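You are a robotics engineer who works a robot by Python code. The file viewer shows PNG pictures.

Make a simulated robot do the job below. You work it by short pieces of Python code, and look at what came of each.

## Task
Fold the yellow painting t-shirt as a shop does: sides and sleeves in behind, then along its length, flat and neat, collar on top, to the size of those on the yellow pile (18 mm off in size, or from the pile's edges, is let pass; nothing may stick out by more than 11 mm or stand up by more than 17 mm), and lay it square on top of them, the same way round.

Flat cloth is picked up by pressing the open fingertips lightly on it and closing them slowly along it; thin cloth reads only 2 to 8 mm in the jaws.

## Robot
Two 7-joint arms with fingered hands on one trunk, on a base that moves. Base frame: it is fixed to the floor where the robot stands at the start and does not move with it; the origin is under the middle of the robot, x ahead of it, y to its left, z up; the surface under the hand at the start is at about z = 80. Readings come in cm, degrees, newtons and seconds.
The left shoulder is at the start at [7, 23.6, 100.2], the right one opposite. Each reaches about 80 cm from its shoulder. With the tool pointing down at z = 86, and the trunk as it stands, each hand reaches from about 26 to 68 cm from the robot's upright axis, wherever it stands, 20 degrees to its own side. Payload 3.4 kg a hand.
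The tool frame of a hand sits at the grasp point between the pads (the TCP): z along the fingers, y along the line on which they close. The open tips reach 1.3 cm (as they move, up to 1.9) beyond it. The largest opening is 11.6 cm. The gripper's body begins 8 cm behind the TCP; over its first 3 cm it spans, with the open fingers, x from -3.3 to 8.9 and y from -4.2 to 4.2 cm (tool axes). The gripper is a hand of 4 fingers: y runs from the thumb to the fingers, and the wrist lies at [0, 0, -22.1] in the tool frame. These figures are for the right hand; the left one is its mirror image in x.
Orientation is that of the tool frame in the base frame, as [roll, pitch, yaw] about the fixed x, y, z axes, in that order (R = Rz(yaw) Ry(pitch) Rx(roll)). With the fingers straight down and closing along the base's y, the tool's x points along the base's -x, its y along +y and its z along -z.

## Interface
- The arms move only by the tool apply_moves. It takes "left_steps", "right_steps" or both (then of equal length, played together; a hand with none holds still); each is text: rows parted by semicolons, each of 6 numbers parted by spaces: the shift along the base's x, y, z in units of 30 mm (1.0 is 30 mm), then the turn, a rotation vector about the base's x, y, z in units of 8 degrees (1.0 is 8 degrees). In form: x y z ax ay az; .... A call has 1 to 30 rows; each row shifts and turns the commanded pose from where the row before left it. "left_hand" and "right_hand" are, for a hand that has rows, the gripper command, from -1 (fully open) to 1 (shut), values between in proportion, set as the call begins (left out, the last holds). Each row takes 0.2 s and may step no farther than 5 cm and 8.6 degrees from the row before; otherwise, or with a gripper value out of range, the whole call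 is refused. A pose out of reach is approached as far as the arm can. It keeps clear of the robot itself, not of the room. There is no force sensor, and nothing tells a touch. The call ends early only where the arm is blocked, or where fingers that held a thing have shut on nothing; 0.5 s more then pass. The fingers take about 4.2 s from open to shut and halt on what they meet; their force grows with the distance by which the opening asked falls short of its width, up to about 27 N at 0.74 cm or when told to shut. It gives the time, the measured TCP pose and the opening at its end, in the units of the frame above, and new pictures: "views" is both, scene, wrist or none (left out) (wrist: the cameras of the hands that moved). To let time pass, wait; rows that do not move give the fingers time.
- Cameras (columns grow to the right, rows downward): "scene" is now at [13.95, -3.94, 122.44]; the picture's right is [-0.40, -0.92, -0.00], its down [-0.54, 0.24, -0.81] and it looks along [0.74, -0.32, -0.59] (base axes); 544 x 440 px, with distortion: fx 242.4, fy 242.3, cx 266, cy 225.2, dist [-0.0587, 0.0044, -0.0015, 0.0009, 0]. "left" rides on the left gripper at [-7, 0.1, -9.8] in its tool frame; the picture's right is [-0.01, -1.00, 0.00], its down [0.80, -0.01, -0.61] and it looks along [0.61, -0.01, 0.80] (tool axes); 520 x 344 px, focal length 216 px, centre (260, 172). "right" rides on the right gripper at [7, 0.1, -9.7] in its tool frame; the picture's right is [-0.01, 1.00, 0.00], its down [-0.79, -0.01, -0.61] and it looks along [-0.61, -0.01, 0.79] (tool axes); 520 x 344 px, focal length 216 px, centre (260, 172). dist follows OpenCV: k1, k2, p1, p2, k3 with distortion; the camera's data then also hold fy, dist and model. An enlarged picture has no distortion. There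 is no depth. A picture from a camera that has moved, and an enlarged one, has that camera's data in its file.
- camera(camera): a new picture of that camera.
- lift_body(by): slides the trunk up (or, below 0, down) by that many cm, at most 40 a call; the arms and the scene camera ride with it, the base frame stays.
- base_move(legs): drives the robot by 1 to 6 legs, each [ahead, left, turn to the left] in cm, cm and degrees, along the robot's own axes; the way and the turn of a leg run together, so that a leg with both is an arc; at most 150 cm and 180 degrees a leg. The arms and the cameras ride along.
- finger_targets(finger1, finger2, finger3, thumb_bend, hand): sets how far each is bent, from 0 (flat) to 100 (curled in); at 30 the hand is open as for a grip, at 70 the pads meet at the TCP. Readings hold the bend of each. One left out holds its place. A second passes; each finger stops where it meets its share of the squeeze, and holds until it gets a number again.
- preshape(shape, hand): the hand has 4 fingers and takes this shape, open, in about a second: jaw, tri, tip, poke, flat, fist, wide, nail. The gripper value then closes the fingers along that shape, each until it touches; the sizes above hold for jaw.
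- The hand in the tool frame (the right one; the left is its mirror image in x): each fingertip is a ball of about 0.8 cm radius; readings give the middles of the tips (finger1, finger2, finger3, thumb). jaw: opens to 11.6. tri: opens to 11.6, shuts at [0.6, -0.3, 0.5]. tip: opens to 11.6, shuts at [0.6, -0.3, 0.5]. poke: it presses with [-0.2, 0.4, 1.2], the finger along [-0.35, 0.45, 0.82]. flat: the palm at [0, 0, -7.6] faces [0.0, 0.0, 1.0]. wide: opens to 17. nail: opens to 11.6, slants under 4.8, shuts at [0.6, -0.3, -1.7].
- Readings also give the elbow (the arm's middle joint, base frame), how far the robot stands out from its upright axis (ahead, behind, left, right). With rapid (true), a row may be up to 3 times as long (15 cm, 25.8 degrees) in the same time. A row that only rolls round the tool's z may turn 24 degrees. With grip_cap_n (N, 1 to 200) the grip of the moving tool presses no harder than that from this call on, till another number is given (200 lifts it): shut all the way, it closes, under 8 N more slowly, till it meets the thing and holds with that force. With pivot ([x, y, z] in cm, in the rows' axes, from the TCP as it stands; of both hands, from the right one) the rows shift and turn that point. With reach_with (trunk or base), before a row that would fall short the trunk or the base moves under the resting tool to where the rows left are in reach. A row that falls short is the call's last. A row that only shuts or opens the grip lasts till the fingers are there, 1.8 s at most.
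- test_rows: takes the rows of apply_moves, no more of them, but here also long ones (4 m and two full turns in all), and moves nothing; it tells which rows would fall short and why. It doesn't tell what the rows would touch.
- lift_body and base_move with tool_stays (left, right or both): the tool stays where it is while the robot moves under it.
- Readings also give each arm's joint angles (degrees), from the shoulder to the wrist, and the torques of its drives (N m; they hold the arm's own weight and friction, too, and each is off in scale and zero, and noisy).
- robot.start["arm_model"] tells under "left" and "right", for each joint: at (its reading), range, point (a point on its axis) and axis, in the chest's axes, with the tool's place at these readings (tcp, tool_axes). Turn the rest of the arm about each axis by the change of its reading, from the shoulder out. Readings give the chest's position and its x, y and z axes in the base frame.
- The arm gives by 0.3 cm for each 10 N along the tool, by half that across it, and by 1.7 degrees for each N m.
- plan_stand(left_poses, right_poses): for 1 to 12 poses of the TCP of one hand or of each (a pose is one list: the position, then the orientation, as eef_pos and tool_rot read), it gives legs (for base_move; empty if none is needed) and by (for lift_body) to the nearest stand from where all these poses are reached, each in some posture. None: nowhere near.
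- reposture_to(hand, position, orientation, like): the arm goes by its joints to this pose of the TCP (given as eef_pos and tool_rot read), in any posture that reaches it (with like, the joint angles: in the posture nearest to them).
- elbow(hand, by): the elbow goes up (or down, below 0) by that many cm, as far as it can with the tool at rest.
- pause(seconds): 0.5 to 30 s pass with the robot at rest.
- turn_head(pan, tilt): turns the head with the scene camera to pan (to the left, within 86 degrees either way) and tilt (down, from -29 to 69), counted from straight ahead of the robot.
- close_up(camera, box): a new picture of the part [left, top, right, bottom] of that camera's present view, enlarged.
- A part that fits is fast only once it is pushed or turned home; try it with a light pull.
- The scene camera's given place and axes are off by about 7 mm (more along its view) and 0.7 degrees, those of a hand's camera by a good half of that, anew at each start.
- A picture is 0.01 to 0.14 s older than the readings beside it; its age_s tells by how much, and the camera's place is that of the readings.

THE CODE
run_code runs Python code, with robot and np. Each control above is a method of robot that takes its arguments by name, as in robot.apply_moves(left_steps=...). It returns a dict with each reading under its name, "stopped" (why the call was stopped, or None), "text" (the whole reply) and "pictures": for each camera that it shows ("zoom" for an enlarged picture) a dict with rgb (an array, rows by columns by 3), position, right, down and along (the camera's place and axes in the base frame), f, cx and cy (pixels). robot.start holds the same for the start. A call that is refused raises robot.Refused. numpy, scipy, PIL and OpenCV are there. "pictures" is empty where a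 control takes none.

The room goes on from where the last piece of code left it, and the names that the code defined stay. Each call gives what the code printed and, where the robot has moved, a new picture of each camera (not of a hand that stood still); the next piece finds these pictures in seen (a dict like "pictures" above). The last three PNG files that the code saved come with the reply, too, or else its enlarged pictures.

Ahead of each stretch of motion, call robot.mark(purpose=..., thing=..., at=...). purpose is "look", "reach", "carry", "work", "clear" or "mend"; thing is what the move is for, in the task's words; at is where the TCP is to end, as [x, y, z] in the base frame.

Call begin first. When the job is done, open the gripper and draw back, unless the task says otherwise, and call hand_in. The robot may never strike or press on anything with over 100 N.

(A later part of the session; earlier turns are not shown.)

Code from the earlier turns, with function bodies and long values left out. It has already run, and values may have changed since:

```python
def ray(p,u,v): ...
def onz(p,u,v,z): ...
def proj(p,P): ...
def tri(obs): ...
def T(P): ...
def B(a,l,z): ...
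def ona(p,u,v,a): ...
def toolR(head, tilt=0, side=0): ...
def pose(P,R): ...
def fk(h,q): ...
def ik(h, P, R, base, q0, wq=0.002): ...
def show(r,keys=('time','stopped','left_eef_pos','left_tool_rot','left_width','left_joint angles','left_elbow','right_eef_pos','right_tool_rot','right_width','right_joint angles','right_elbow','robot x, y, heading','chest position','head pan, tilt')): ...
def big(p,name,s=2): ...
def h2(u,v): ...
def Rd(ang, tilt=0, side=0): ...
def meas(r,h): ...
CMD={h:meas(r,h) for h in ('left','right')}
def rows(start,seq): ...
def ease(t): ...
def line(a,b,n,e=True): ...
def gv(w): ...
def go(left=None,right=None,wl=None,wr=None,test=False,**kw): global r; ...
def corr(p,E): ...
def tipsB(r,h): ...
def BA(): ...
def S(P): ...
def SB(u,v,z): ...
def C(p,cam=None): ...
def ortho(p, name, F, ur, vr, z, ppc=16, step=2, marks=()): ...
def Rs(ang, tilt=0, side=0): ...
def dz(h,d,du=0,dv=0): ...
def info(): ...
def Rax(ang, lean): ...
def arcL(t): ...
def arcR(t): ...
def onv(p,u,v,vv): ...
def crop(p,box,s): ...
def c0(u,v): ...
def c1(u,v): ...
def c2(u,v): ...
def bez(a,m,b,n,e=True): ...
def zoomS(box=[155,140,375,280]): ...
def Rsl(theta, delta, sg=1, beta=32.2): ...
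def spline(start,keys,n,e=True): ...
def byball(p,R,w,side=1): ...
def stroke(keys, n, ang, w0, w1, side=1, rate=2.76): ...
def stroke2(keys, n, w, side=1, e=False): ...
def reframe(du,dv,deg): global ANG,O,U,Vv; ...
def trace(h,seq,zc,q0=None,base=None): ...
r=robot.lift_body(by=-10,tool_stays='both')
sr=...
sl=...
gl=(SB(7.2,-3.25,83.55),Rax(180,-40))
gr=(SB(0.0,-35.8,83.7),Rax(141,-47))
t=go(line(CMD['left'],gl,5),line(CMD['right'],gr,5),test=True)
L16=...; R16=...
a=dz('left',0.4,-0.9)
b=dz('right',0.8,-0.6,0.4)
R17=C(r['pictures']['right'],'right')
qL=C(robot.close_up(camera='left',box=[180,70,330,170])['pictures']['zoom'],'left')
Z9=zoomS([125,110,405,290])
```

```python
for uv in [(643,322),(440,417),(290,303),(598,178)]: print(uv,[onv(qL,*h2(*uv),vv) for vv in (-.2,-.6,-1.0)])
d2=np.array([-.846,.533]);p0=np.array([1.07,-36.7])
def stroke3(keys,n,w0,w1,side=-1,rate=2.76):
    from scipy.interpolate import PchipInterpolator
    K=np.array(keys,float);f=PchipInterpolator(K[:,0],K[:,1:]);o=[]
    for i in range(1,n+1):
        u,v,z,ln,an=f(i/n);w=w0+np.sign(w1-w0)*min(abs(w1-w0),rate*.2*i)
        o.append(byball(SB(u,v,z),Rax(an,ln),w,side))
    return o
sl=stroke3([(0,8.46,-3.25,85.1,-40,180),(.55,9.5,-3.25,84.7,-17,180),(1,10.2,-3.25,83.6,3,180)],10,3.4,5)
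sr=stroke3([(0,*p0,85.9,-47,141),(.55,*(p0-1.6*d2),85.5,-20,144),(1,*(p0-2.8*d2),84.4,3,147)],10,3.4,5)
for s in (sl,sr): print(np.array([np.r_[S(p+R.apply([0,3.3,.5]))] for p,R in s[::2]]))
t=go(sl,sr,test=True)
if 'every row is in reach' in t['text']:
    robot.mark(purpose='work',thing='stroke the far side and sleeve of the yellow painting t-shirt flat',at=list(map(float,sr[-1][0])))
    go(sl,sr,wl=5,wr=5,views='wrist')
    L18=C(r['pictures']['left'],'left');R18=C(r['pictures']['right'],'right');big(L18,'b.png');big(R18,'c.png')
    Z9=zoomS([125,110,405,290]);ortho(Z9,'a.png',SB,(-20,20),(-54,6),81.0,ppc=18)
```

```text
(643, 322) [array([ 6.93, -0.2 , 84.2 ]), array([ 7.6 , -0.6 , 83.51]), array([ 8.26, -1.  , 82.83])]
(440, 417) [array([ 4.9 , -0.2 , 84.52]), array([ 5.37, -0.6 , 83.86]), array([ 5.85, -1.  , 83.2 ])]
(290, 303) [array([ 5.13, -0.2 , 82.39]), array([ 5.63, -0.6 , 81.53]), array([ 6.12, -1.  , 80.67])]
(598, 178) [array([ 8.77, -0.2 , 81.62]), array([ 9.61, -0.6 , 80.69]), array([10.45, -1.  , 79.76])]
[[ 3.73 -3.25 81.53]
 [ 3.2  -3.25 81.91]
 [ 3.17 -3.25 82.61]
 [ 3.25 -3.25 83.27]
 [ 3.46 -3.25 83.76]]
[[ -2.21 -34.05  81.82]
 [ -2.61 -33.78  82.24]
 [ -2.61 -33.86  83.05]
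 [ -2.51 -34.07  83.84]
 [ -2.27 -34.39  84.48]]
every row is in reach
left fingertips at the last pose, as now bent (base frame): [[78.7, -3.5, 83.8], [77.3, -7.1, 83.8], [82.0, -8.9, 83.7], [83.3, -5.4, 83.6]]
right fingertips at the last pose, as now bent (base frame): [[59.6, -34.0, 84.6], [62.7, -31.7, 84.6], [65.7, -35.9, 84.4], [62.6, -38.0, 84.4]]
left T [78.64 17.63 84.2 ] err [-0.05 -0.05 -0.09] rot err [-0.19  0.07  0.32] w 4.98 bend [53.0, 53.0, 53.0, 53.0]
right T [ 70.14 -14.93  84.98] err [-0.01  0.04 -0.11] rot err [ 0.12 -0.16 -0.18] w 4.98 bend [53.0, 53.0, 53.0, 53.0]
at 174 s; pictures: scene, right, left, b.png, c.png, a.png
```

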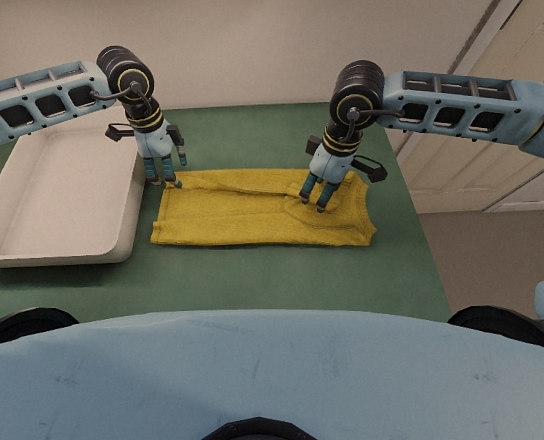

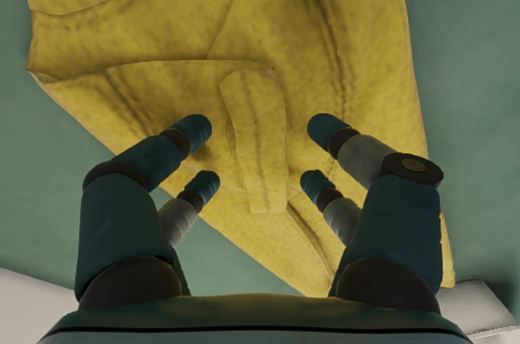

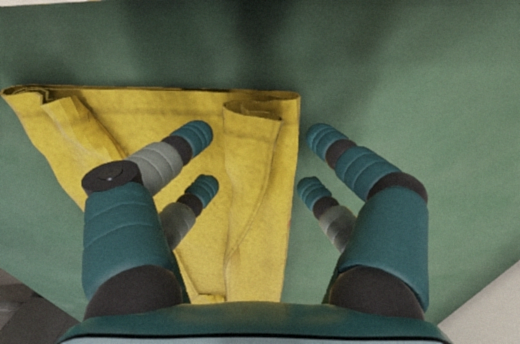

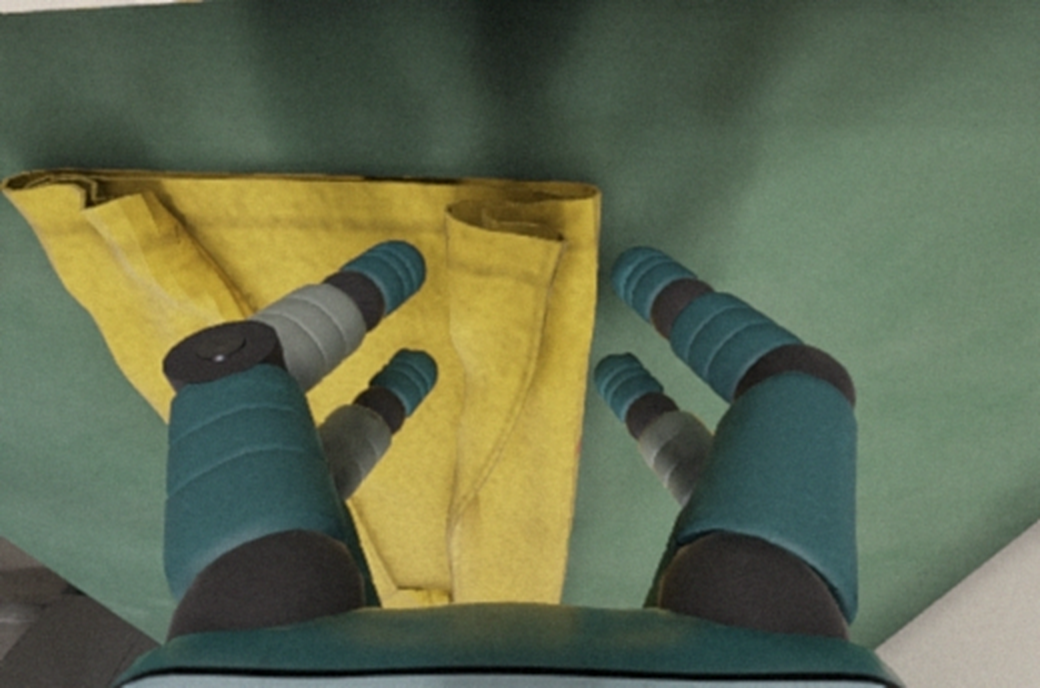

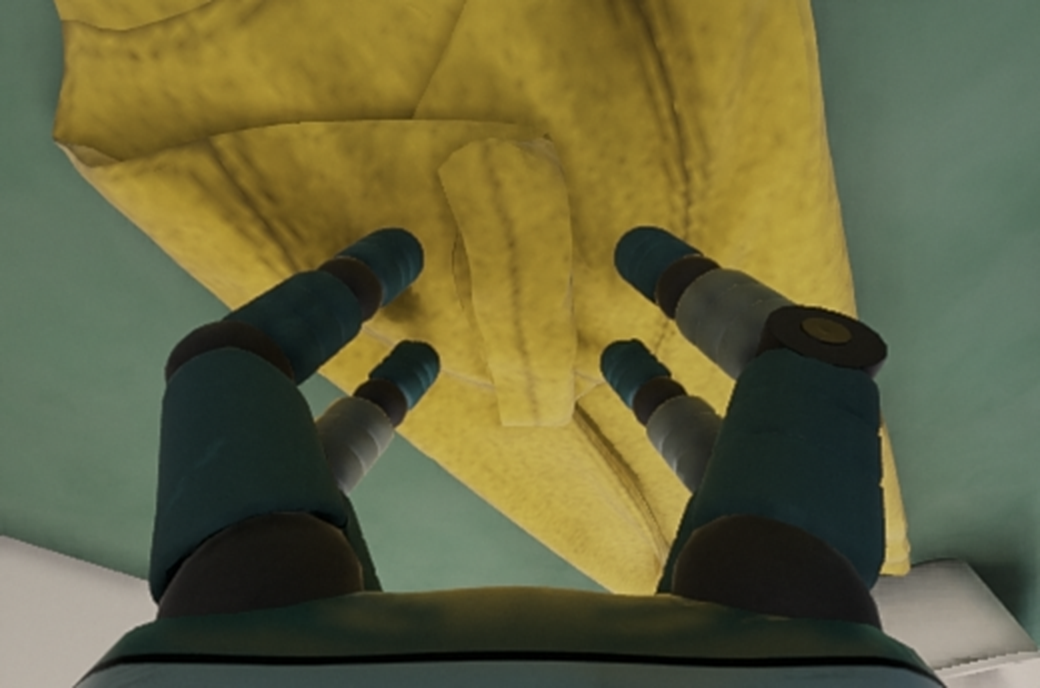

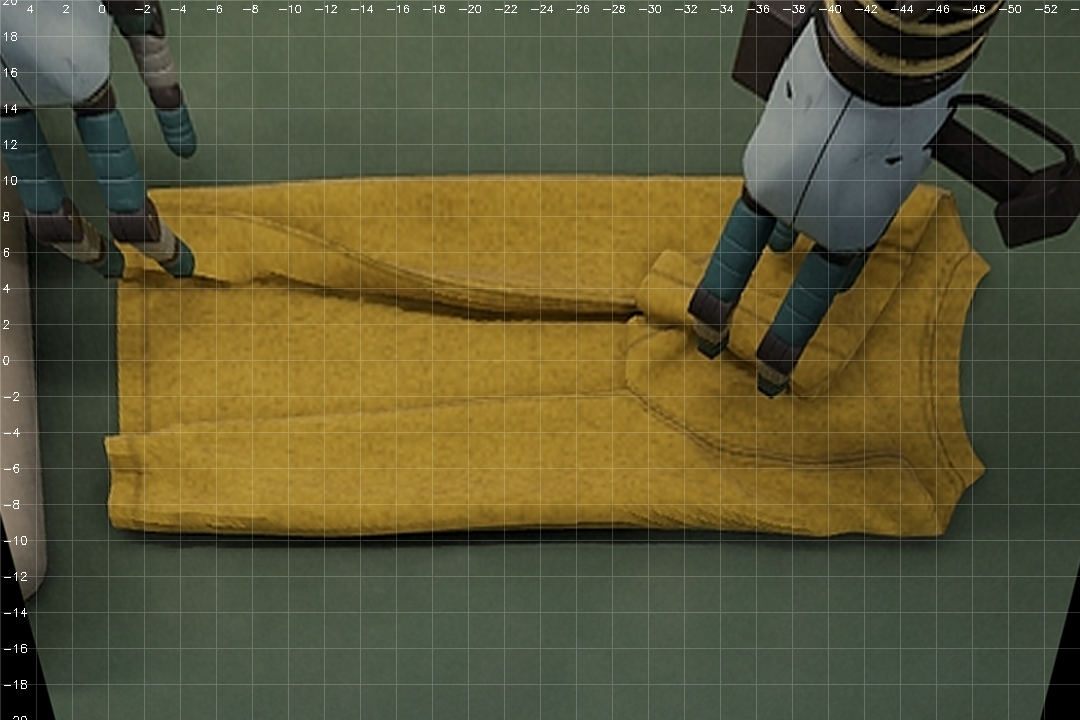

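```python
def oz(p,u,v,z): return (p,*proj(p,SB(u,v,z))[0])
for n,a,b in [('lip armpit',(502,425),(6.1,-31.0)),('apex armpit',(572,425),(3.0,-29.3)),('apex top',(548,137),(-2,-39.0)),('shoulder',(55,141),(9.3,-46.7)),('seam top',(213,139),(5.7,-44.6))]:
    X,e=tri([(R18,*h2(*a)),oz(Z9,*b,81.0)]);print(n,S(X),e)
for n,a,b in [('lip',(565,238),(643,322)),('curl',(447,208),(290,303)),('fold',(600,190),(598,178))]:
    X,e=tri([(L18,*h2(*a)),(qL,*h2(*b))]);print(n,S(X),e)
X,e=tri([(L18,*h2(85,210)),oz(Z9,-5.3,0.1,81.0)]);print('hump',S(X),e)
qs=C(robot.close_up(camera='scene',box=[280,160,380,240])['pictures']['zoom'],'scene');big(qs,'a.png')
qR=C(robot.close_up(camera='right',box=[150,45,370,230])['pictures']['zoom'],'right');big(qR,'b.png')
qL2=C(robot.close_up(camera='left',box=[195,75,335,168])['pictures']['zoom'],'left');big(qL2,'c.png')
```

```text
lip armpit [  5.26 -30.84  82.22] [0.04, 0.04]
apex armpit [  2.58 -29.16  82.17] [0.29, 0.29]
apex top [ -2.14 -39.07  81.05] [0.14, 0.14]
shoulder [ 10.16 -47.21  80.02] [0.08, 0.08]
seam top [  5.63 -44.52  81.17] [0.05, 0.05]
lip [ 8.06 -0.85 83.02] [0.03, 0.03]
curl [ 4.89 -0.1  82.82] [0.09, 0.09]
fold [ 9.04 -0.19 81.31] [0.14, 0.14]
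hump [-5.94 -0.76 82.43] [0.11, 0.11]
at 174 s; pictures: a.png, b.png, c.png
```

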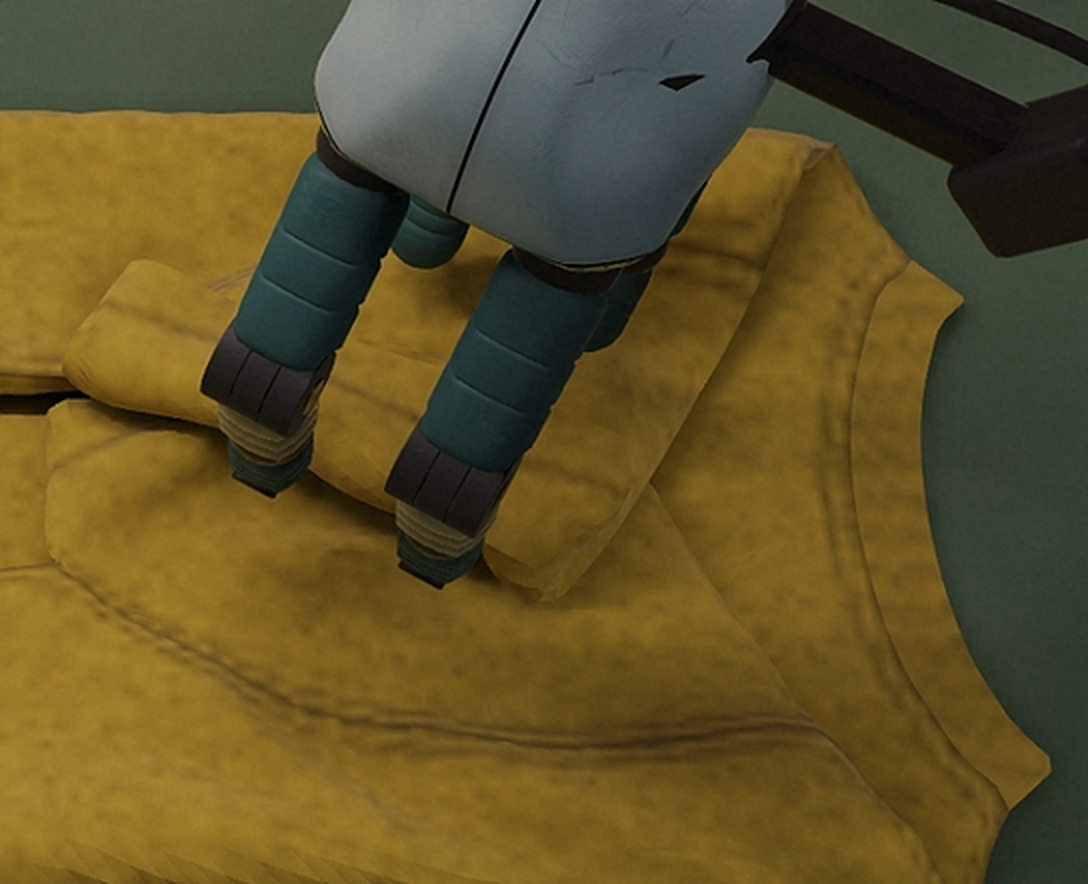

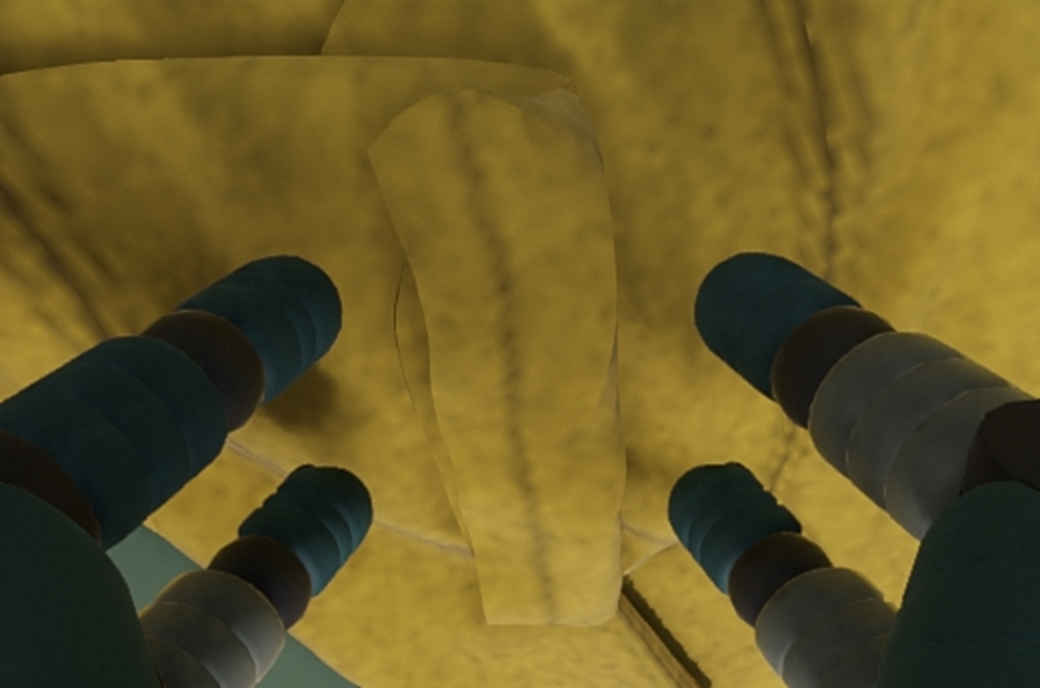

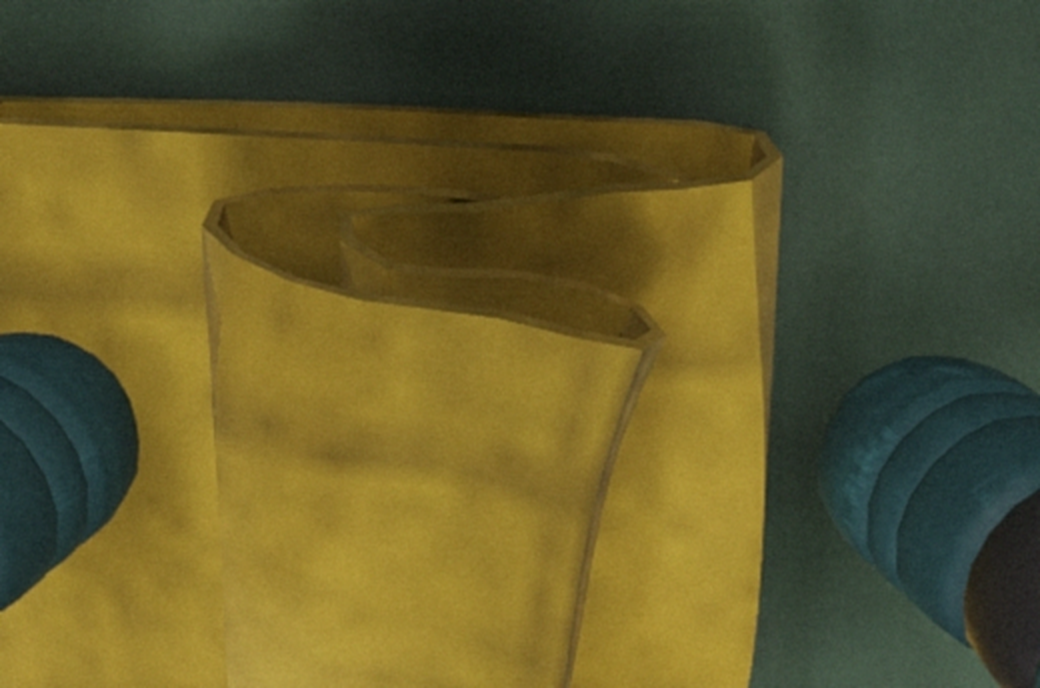

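```python
p1=p0-2.8*d2
sl=stroke3([(0,10.2,-3.25,83.6,3,180),(.2,9.9,-3.25,82.7,4,180),(.5,6.2,-3.25,82.5,5,180),(.88,0.9,-3.25,82.2,6,180),(1,-0.3,-3.25,82.9,6,180)],17,5,5)
sr=stroke3([(0,*p1,84.4,3,147),(.2,*(p1+.1*d2),83.0,4,147),(.5,*(p1+3.6*d2),82.75,5,147),(.88,*(p1+8.6*d2),82.6,5,147),(1,*(p1+9.8*d2),83.3,5,147)],17,5,5)
t=go(sl,sr,test=True)
if 'every row is in reach' in t['text']:
    robot.mark(purpose='work',thing='stroke the far side and sleeve of the yellow painting t-shirt flat',at=list(map(float,sr[-1][0])))
    go(sl,sr,views='wrist')
    L19=C(r['pictures']['left'],'left');R19=C(r['pictures']['right'],'right');big(L19,'b.png');big(R19,'c.png')
    Z9=zoomS([125,110,405,290]);ortho(Z9,'a.png',SB,(-20,20),(-54,6),81.0,ppc=18)
```

```text
every row is in reach
left fingertips at the last pose, as now bent (base frame): [[68.2, 0.5, 83.5], [66.8, -3.0, 83.5], [73.0, -5.4, 82.9], [74.3, -1.9, 82.8]]
right fingertips at the last pose, as now bent (base frame): [[53.4, -25.5, 83.8], [56.4, -23.3, 83.8], [60.3, -28.6, 83.3], [57.3, -30.7, 83.3]]
left T [68.25 18.44 83.67] err [-0.    0.03 -0.09] rot err [-0.01 -0.32  0.22] w 4.98 bend [53.0, 53.0, 53.0, 53.0]
right T [62.3  -9.2  84.02] err [ 0.03 -0.01 -0.09] rot err [-0.08 -0.06 -0.18] w 4.98 bend [53.0, 53.0, 53.0, 53.0]
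at 178 s; pictures: scene, right, left, b.png, c.png, a.png
```

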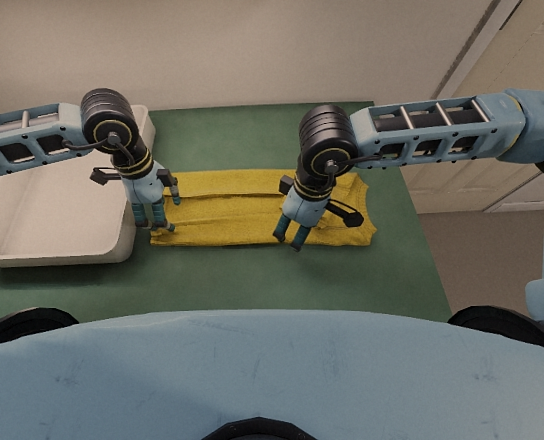

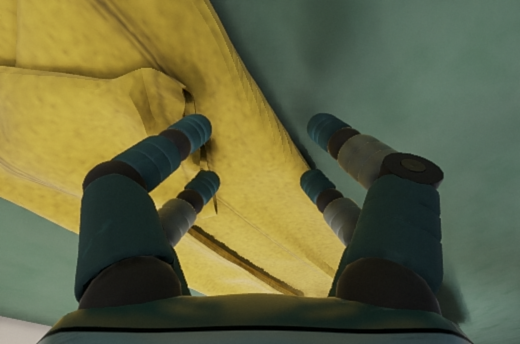

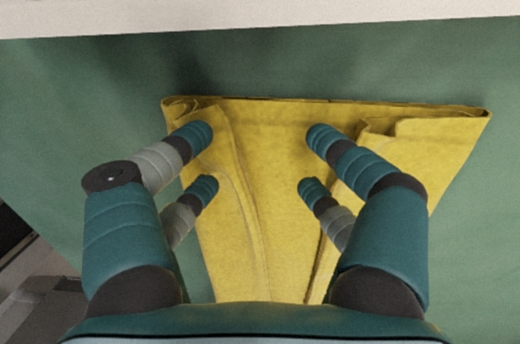

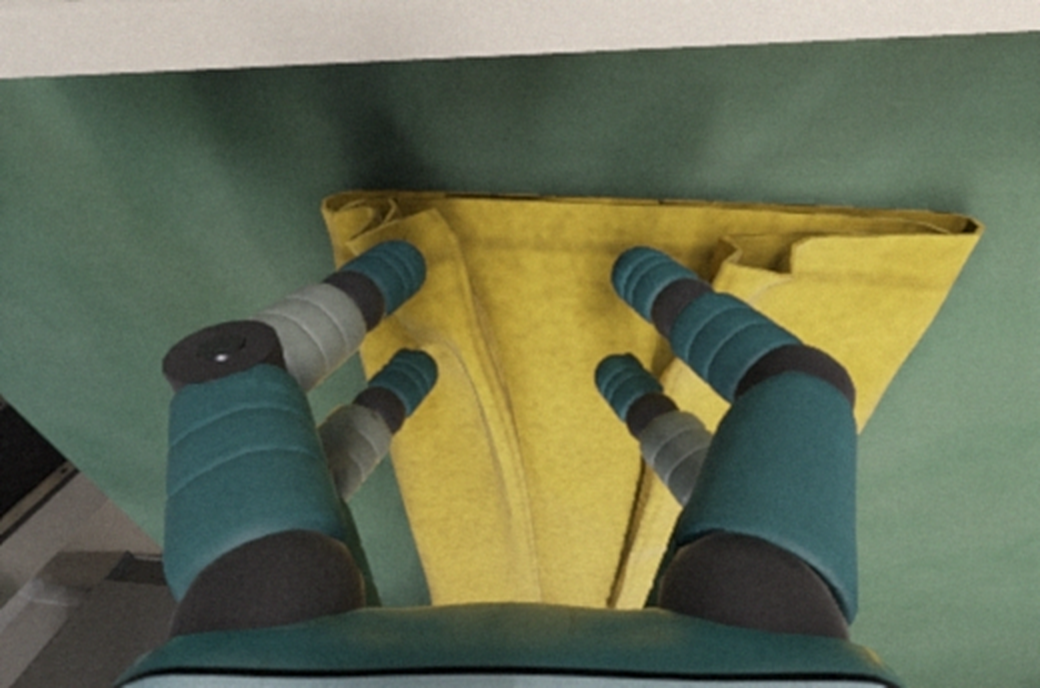

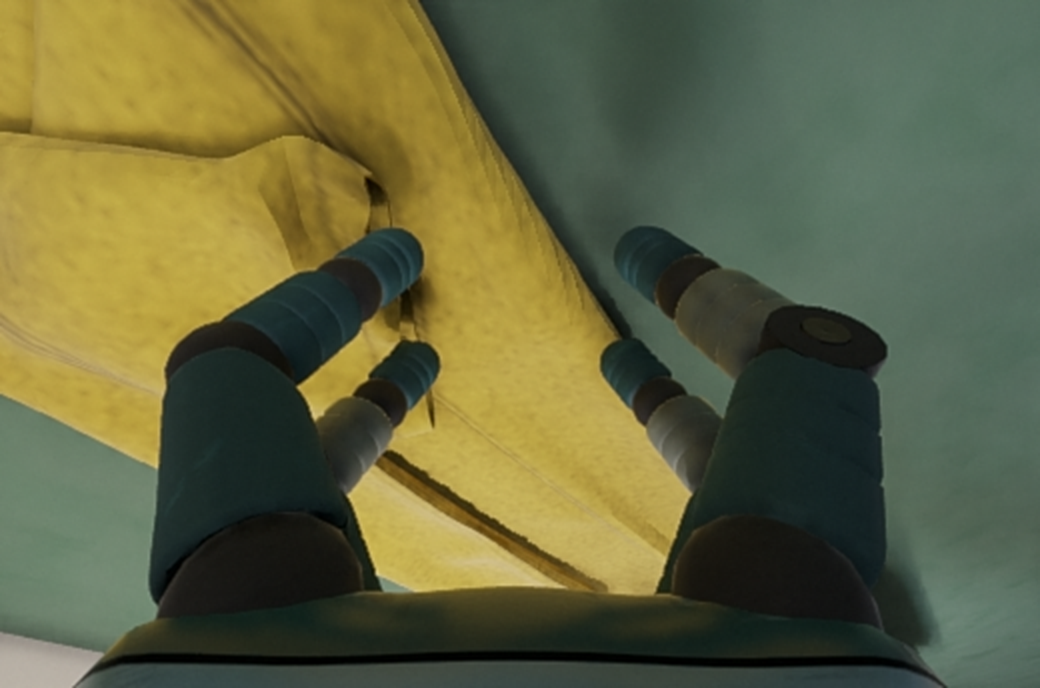

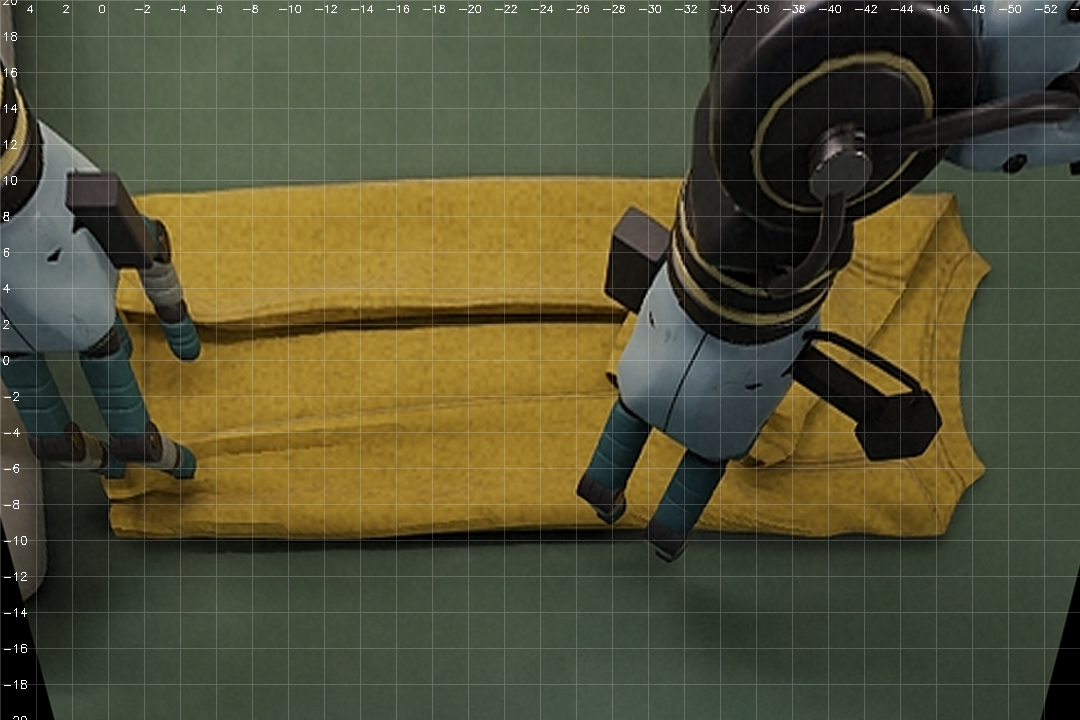

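```python
qa=C(robot.close_up(camera='left',box=[150,80,280,166])['pictures']['zoom'],'left');big(qa,'a.png')
qb=C(robot.close_up(camera='left',box=[335,85,500,194])['pictures']['zoom'],'left');big(qb,'b.png')
qc=C(robot.close_up(camera='right',box=[80,45,260,225])['pictures']['zoom'],'right');big(qc,'c.png')
```

```text
at 178 s; pictures: a.png, b.png, c.png
```

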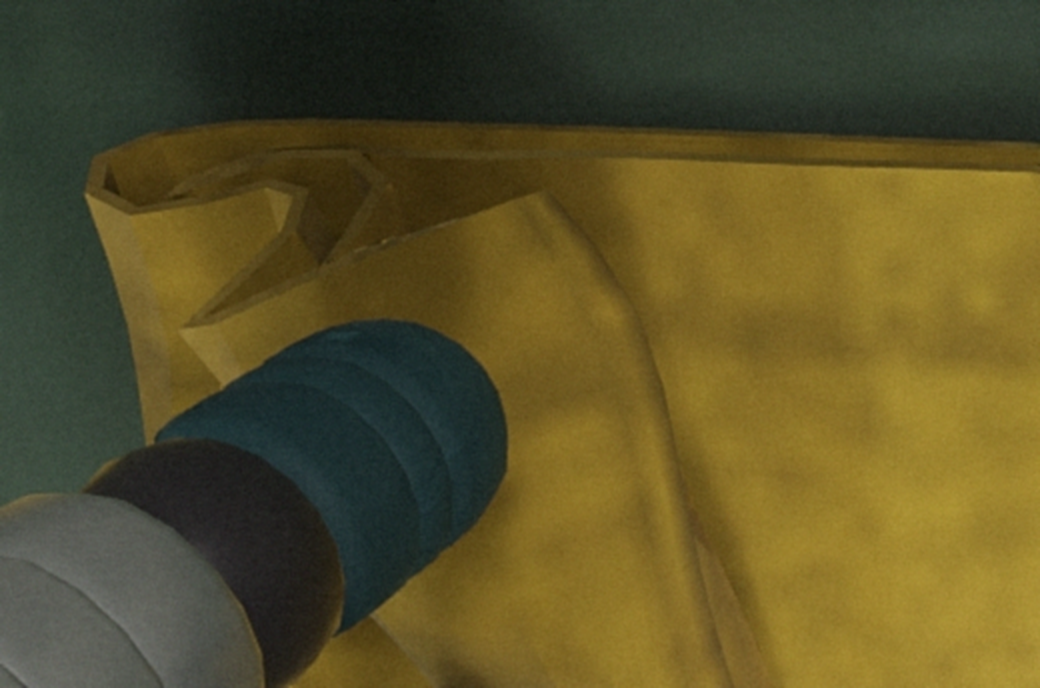

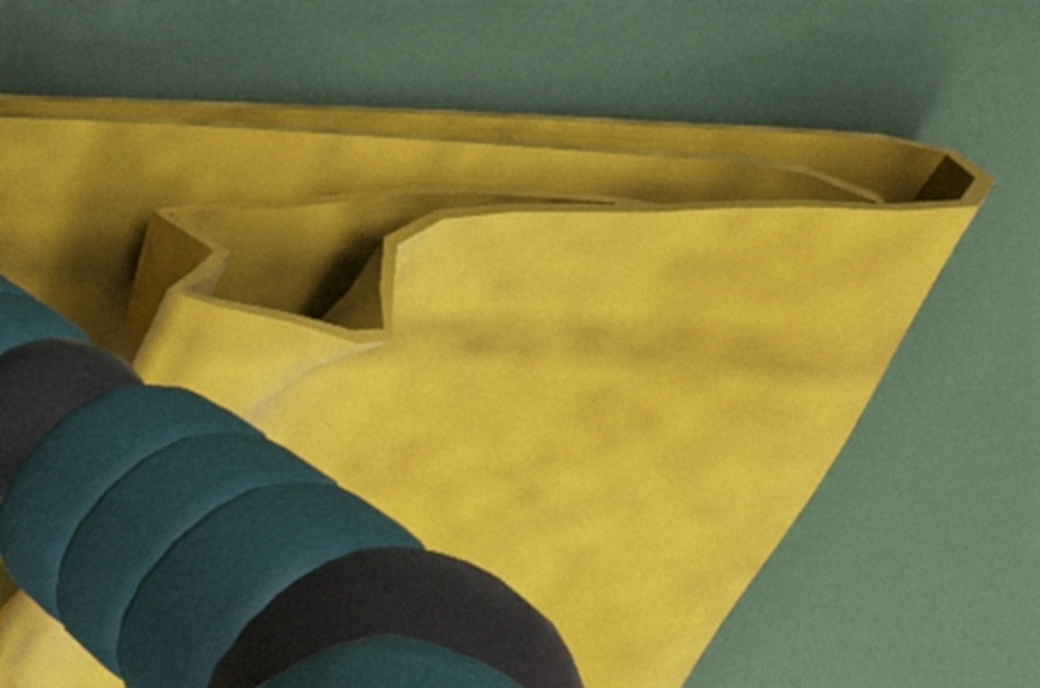

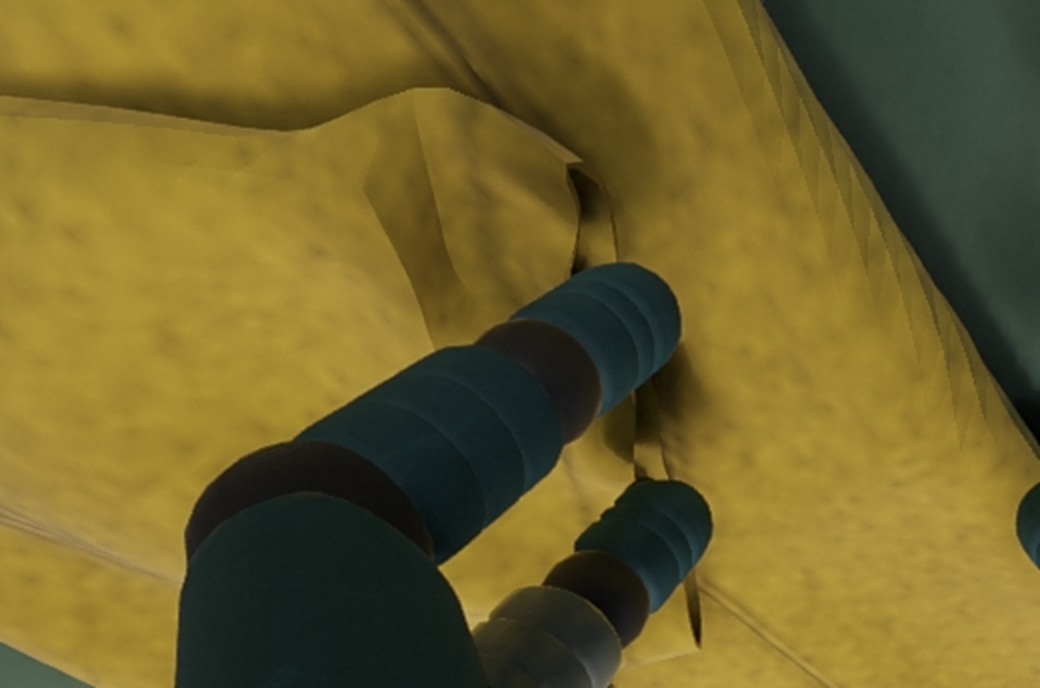

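```python
for uv in [(88,190),(185,328),(300,192),(545,193)]: print('near',uv,[onv(qa,*h2(*uv),vv) for vv in (-.2,-.5,-.8)])
for uv in [(160,210),(180,292),(385,340),(390,235),(990,182)]: print('far',uv,[onv(qb,*h2(*uv),vv) for vv in (-.2,-.5,-.8)])
qs=C(robot.close_up(camera='scene',box=[135,160,235,250])['pictures']['zoom'],'scene');big(qs,'a.png')
ortho(L19,'b.png',SB,(-12,12),(-16,2),81.0,ppc=40,step=1);
```

```text
near (88, 190) [array([-8.96, -0.2 , 82.64]), array([-9.42, -0.5 , 81.87]), array([-9.88, -0.8 , 81.09])]
near (185, 328) [array([-7.39, -0.2 , 84.67]), array([-7.74, -0.5 , 84.04]), array([-8.09, -0.8 , 83.41])]
near (300, 192) [array([-7.56, -0.2 , 82.46]), array([-7.92, -0.5 , 81.67]), array([-8.28, -0.8 , 80.87])]
near (545, 193) [array([-5.93, -0.2 , 82.22]), array([-6.17, -0.5 , 81.41]), array([-6.42, -0.8 , 80.6 ])]
far (160, 210) [array([ 1.41, -0.2 , 83.02]), array([ 1.69, -0.5 , 82.27]), array([ 1.97, -0.8 , 81.52])]
far (180, 292) [array([ 1.17, -0.2 , 84.48]), array([ 1.43, -0.5 , 83.84]), array([ 1.7 , -0.8 , 83.19])]
far (385, 340) [array([ 2.34, -0.2 , 85.02]), array([ 2.69, -0.5 , 84.41]), array([ 3.03, -0.8 , 83.8 ])]
far (390, 235) [array([ 3.05, -0.2 , 83.25]), array([ 3.45, -0.5 , 82.51]), array([ 3.85, -0.8 , 81.78])]
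far (990, 182) [array([ 8.63, -0.2 , 81.35]), array([ 9.43, -0.5 , 80.47]), array([10.22, -0.8 , 79.6 ])]
at 178 s; pictures: a.png, b.png
```

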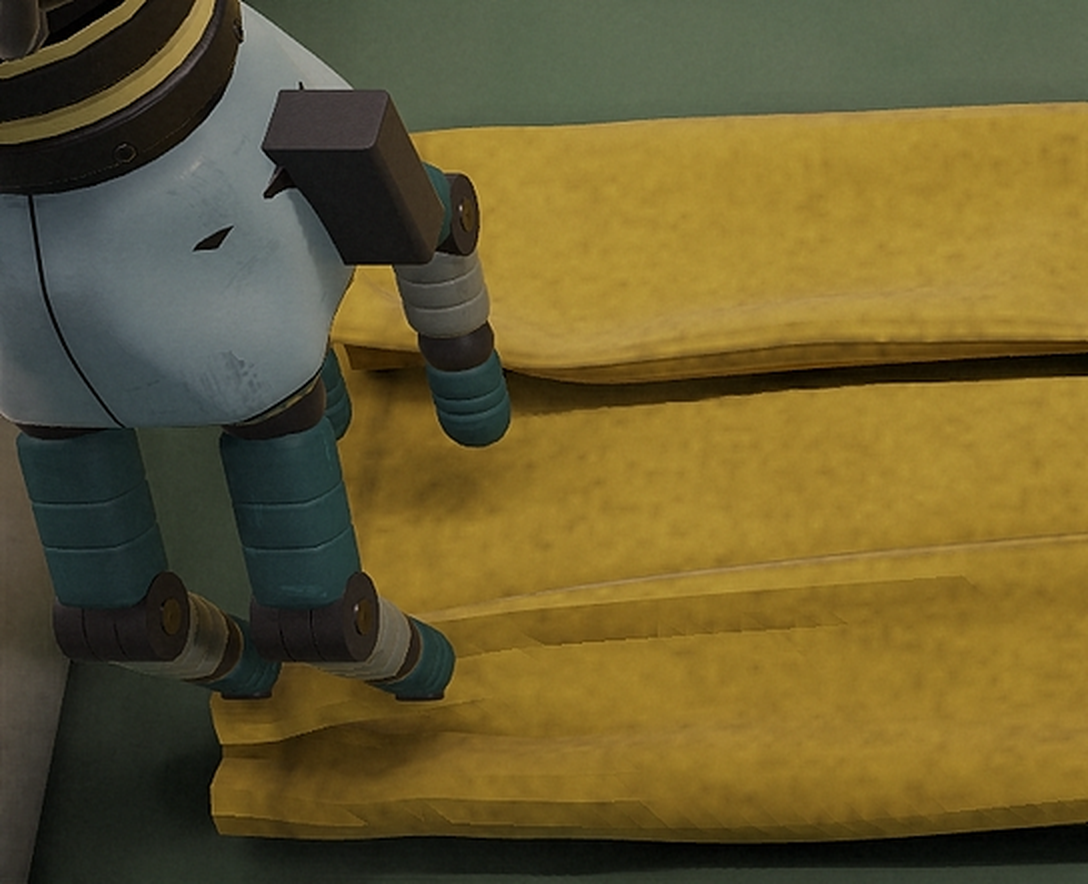

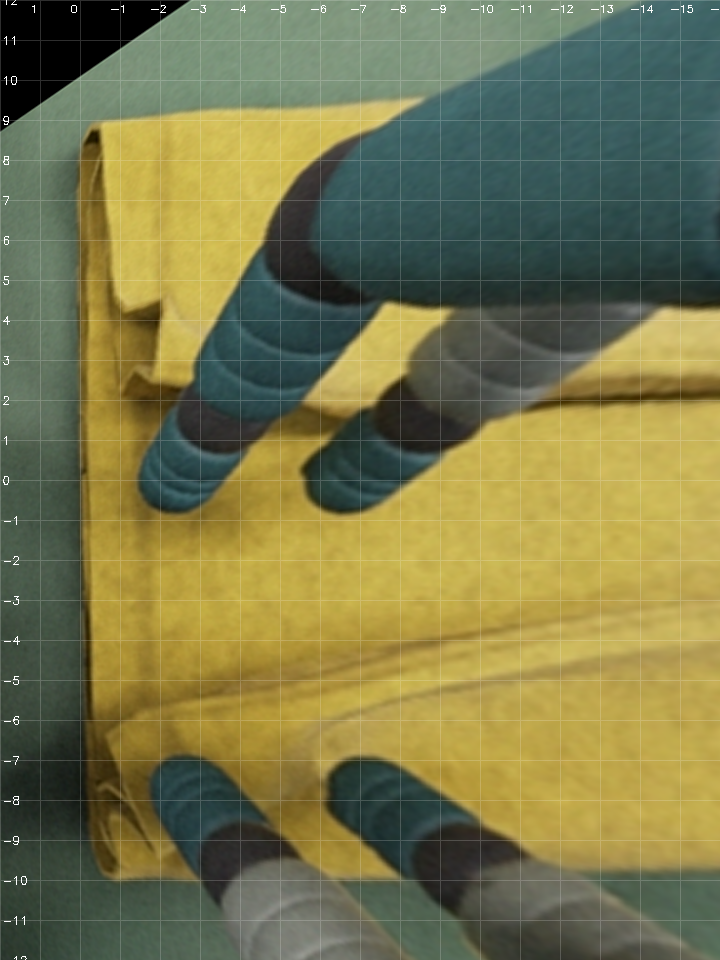

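```python
robot.mark(purpose='mend',thing='pleats at the hem of the yellow painting t-shirt',at=list(map(float,SB(-0.65,-3.4,82.15))))
sl=spline(CMD['left'],[(.3,SB(-3.0,-3.3,85.2),Rax(180,3)),(.6,SB(-1.9,-3.4,85.0),Rs(180)),(1,SB(-1.85,-3.4,82.15),Rs(180))],12)
go(sl,None,wl=7.9,views='wrist');print([S(p) for p in tipsB(r,'left')]);big(r['pictures']['left'],'a.png')
a=dz('left',0,1.2)
go(line(CMD['left'],a,7,False)+[a],None,wl=3.7,views='wrist');print([S(p) for p in tipsB(r,'left')]);big(r['pictures']['left'],'b.png')
```

```text
left T [69.89 18.12 82.09] err [-0.03 -0.02 -0.06] rot err [ 0.02 -0.22  0.32] w 7.9 bend [43.0, 43.0, 43.0, 43.0]
[array([-6.56, -1.5 , 81.58]), array([-6.71, -5.41, 81.59]), array([ 3.  , -5.26, 81.6 ]), array([ 2.84, -1.61, 81.63])]
left T [71.05 18.09 82.1 ] err [-0.07  0.03 -0.05] rot err [-0.04 -0.09  0.22] w 3.55 bend [59.0, 59.0, 59.0, 58.0]
STOPPED stopped in row 8 (left hand): the held thing left the tool; the commanded pose is now the measured one time: 182.3
left_eef_pos: [73.23, -3.6, 82.1]
left_tool_rot: [-179.9, 0.0, -110.9]
left_width: 3.55
left_shape: jaw
left_bend: [59.0, 59.0, 59.0, 58.0]
left_fingertips: [[-1.95, 2.51, 0.39], [1.88, 2.38, 0.36], [1.88, -2.47, 0.4], [-1.82, -2.65, 0.51]]
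left_joint angles: [93.5, 61.1, -105.2, 124.0, -95.8, 78.9, 63.0]
left_joint torques: [8.1, -0.24, 5.05, 0.69, 0.01, 0.13, -0.15]
left_elbow: [66.9, 25.7, 110.4]
right_eef_pos: [56.85, -27.13, 84.02]
right_tool_rot: [175.0, 0.0, -144.3]
right_width: 4.98
right_shape: jaw
right_bend: [53.0, 53.0, 53.0, 53.0]
right_fingertips: [[1.95, 3.22, 0.54], [-1.89, 3.33, 0.49], [-1.86, -3.23, 0.53], [1.77, -3.34, 0.51]]
right_joint angles: [93.0, 37.1, -100.9, 127.4, -89.6, 78.5, 123.4]
right_joint torques: [10.22, -0.45, 6.02, 0.03, 0.11, 0.01, -0.03]
right_elbow: [44.7, -55.8, 110.9]
left joints allow a turn about the tool's z of: [230.0, -110.0]
trunk travel left (down, up): [-60.9, 33.1]
robot x, y, heading: [29.21, -9.69, -20.4]
stands out: [45.0, 26.0, 53.0, 44.0]
chest position: [29.68, -9.66, 110.24]
chest axes: [[0.9363, -0.3511, -0.0024], [0.3511, 0.9363, -0.0005], [0.0024, -0.0004, 1.0]]
head pan, tilt: [-0.1, 64.0]
stopped in row 8 (left hand): the held thing left the tool; the commanded pose is now the measured one
[array([-3.23, -1.43, 81.71]), array([-3.09, -5.26, 81.74]), array([ 1.76, -5.25, 81.7 ]), array([ 1.93, -1.55, 81.59])]
at 182 s; pictures: scene, left, a.png, b.png
```

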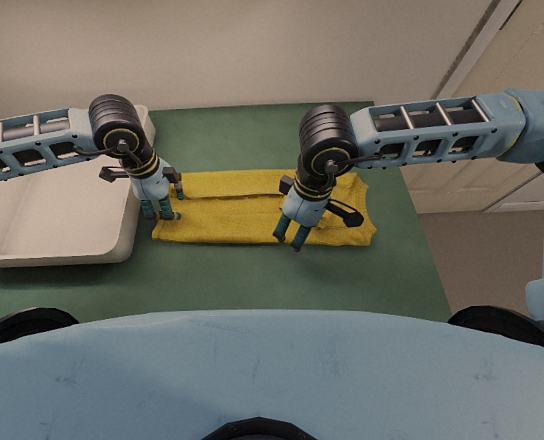

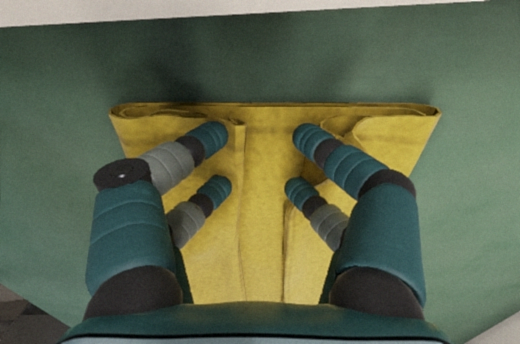

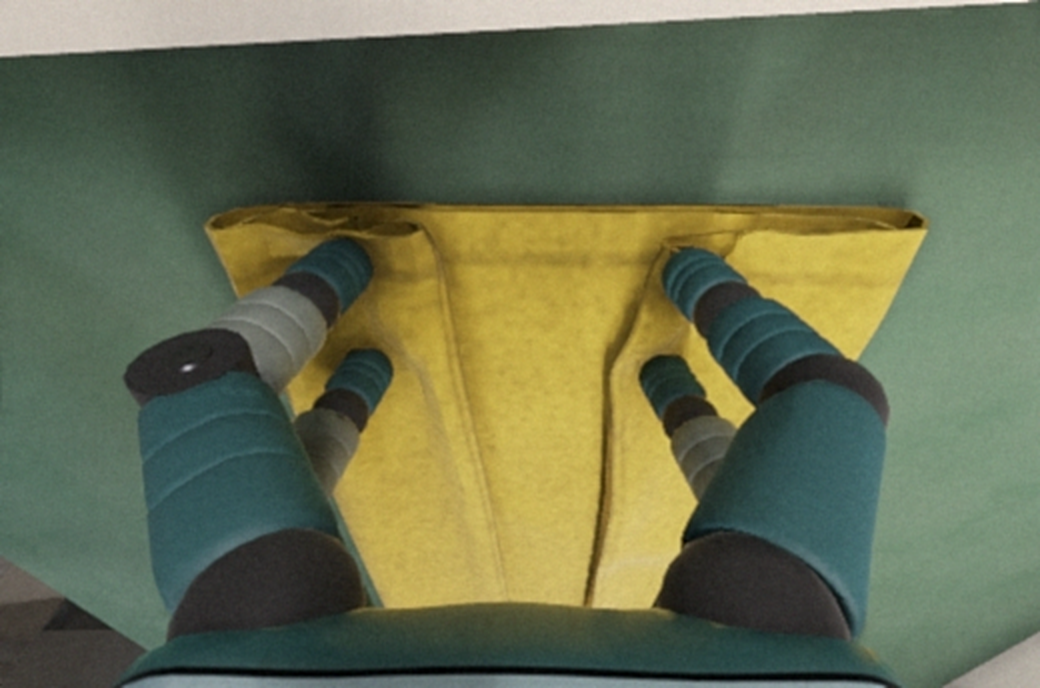

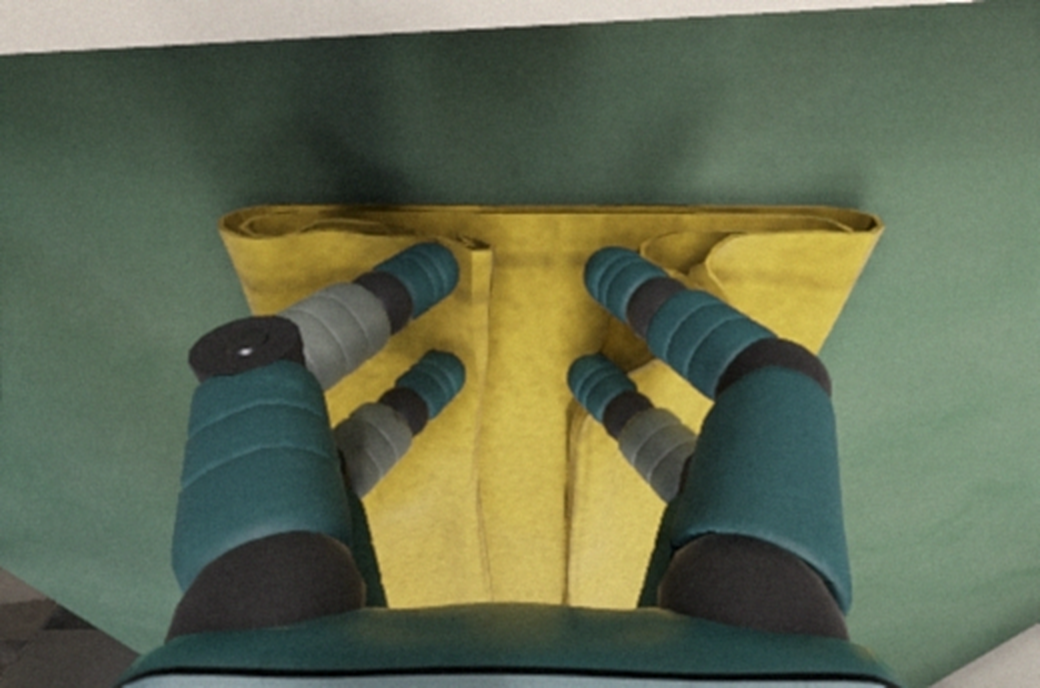

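```python
CMD['left']=meas(r,'left')
robot.mark(purpose='clear',thing='hem of the yellow painting t-shirt',at=list(map(float,dz('left',3)[0])))
go(line(CMD['left'],dz('left',3.0),4),None,views='wrist')
L20=C(r['pictures']['left'],'left')
qb=C(robot.close_up(camera='left',box=[280,70,440,176])['pictures']['zoom'],'left');big(qb,'b.png')
qa=C(robot.close_up(camera='left',box=[120,70,280,176])['pictures']['zoom'],'left');big(qa,'c.png')
Z9=zoomS([125,110,405,290]);ortho(Z9,'a.png',SB,(-20,20),(-54,6),81.0,ppc=18);
```

```text
left T [71.02 18.11 85.09] err [-0.03  0.02 -0.01] rot err [-0.04 -0.09 -0.  ] w 3.7 bend [57.0, 58.0, 58.0, 57.0]
at 184 s; pictures: scene, left, b.png, c.png, a.png
```

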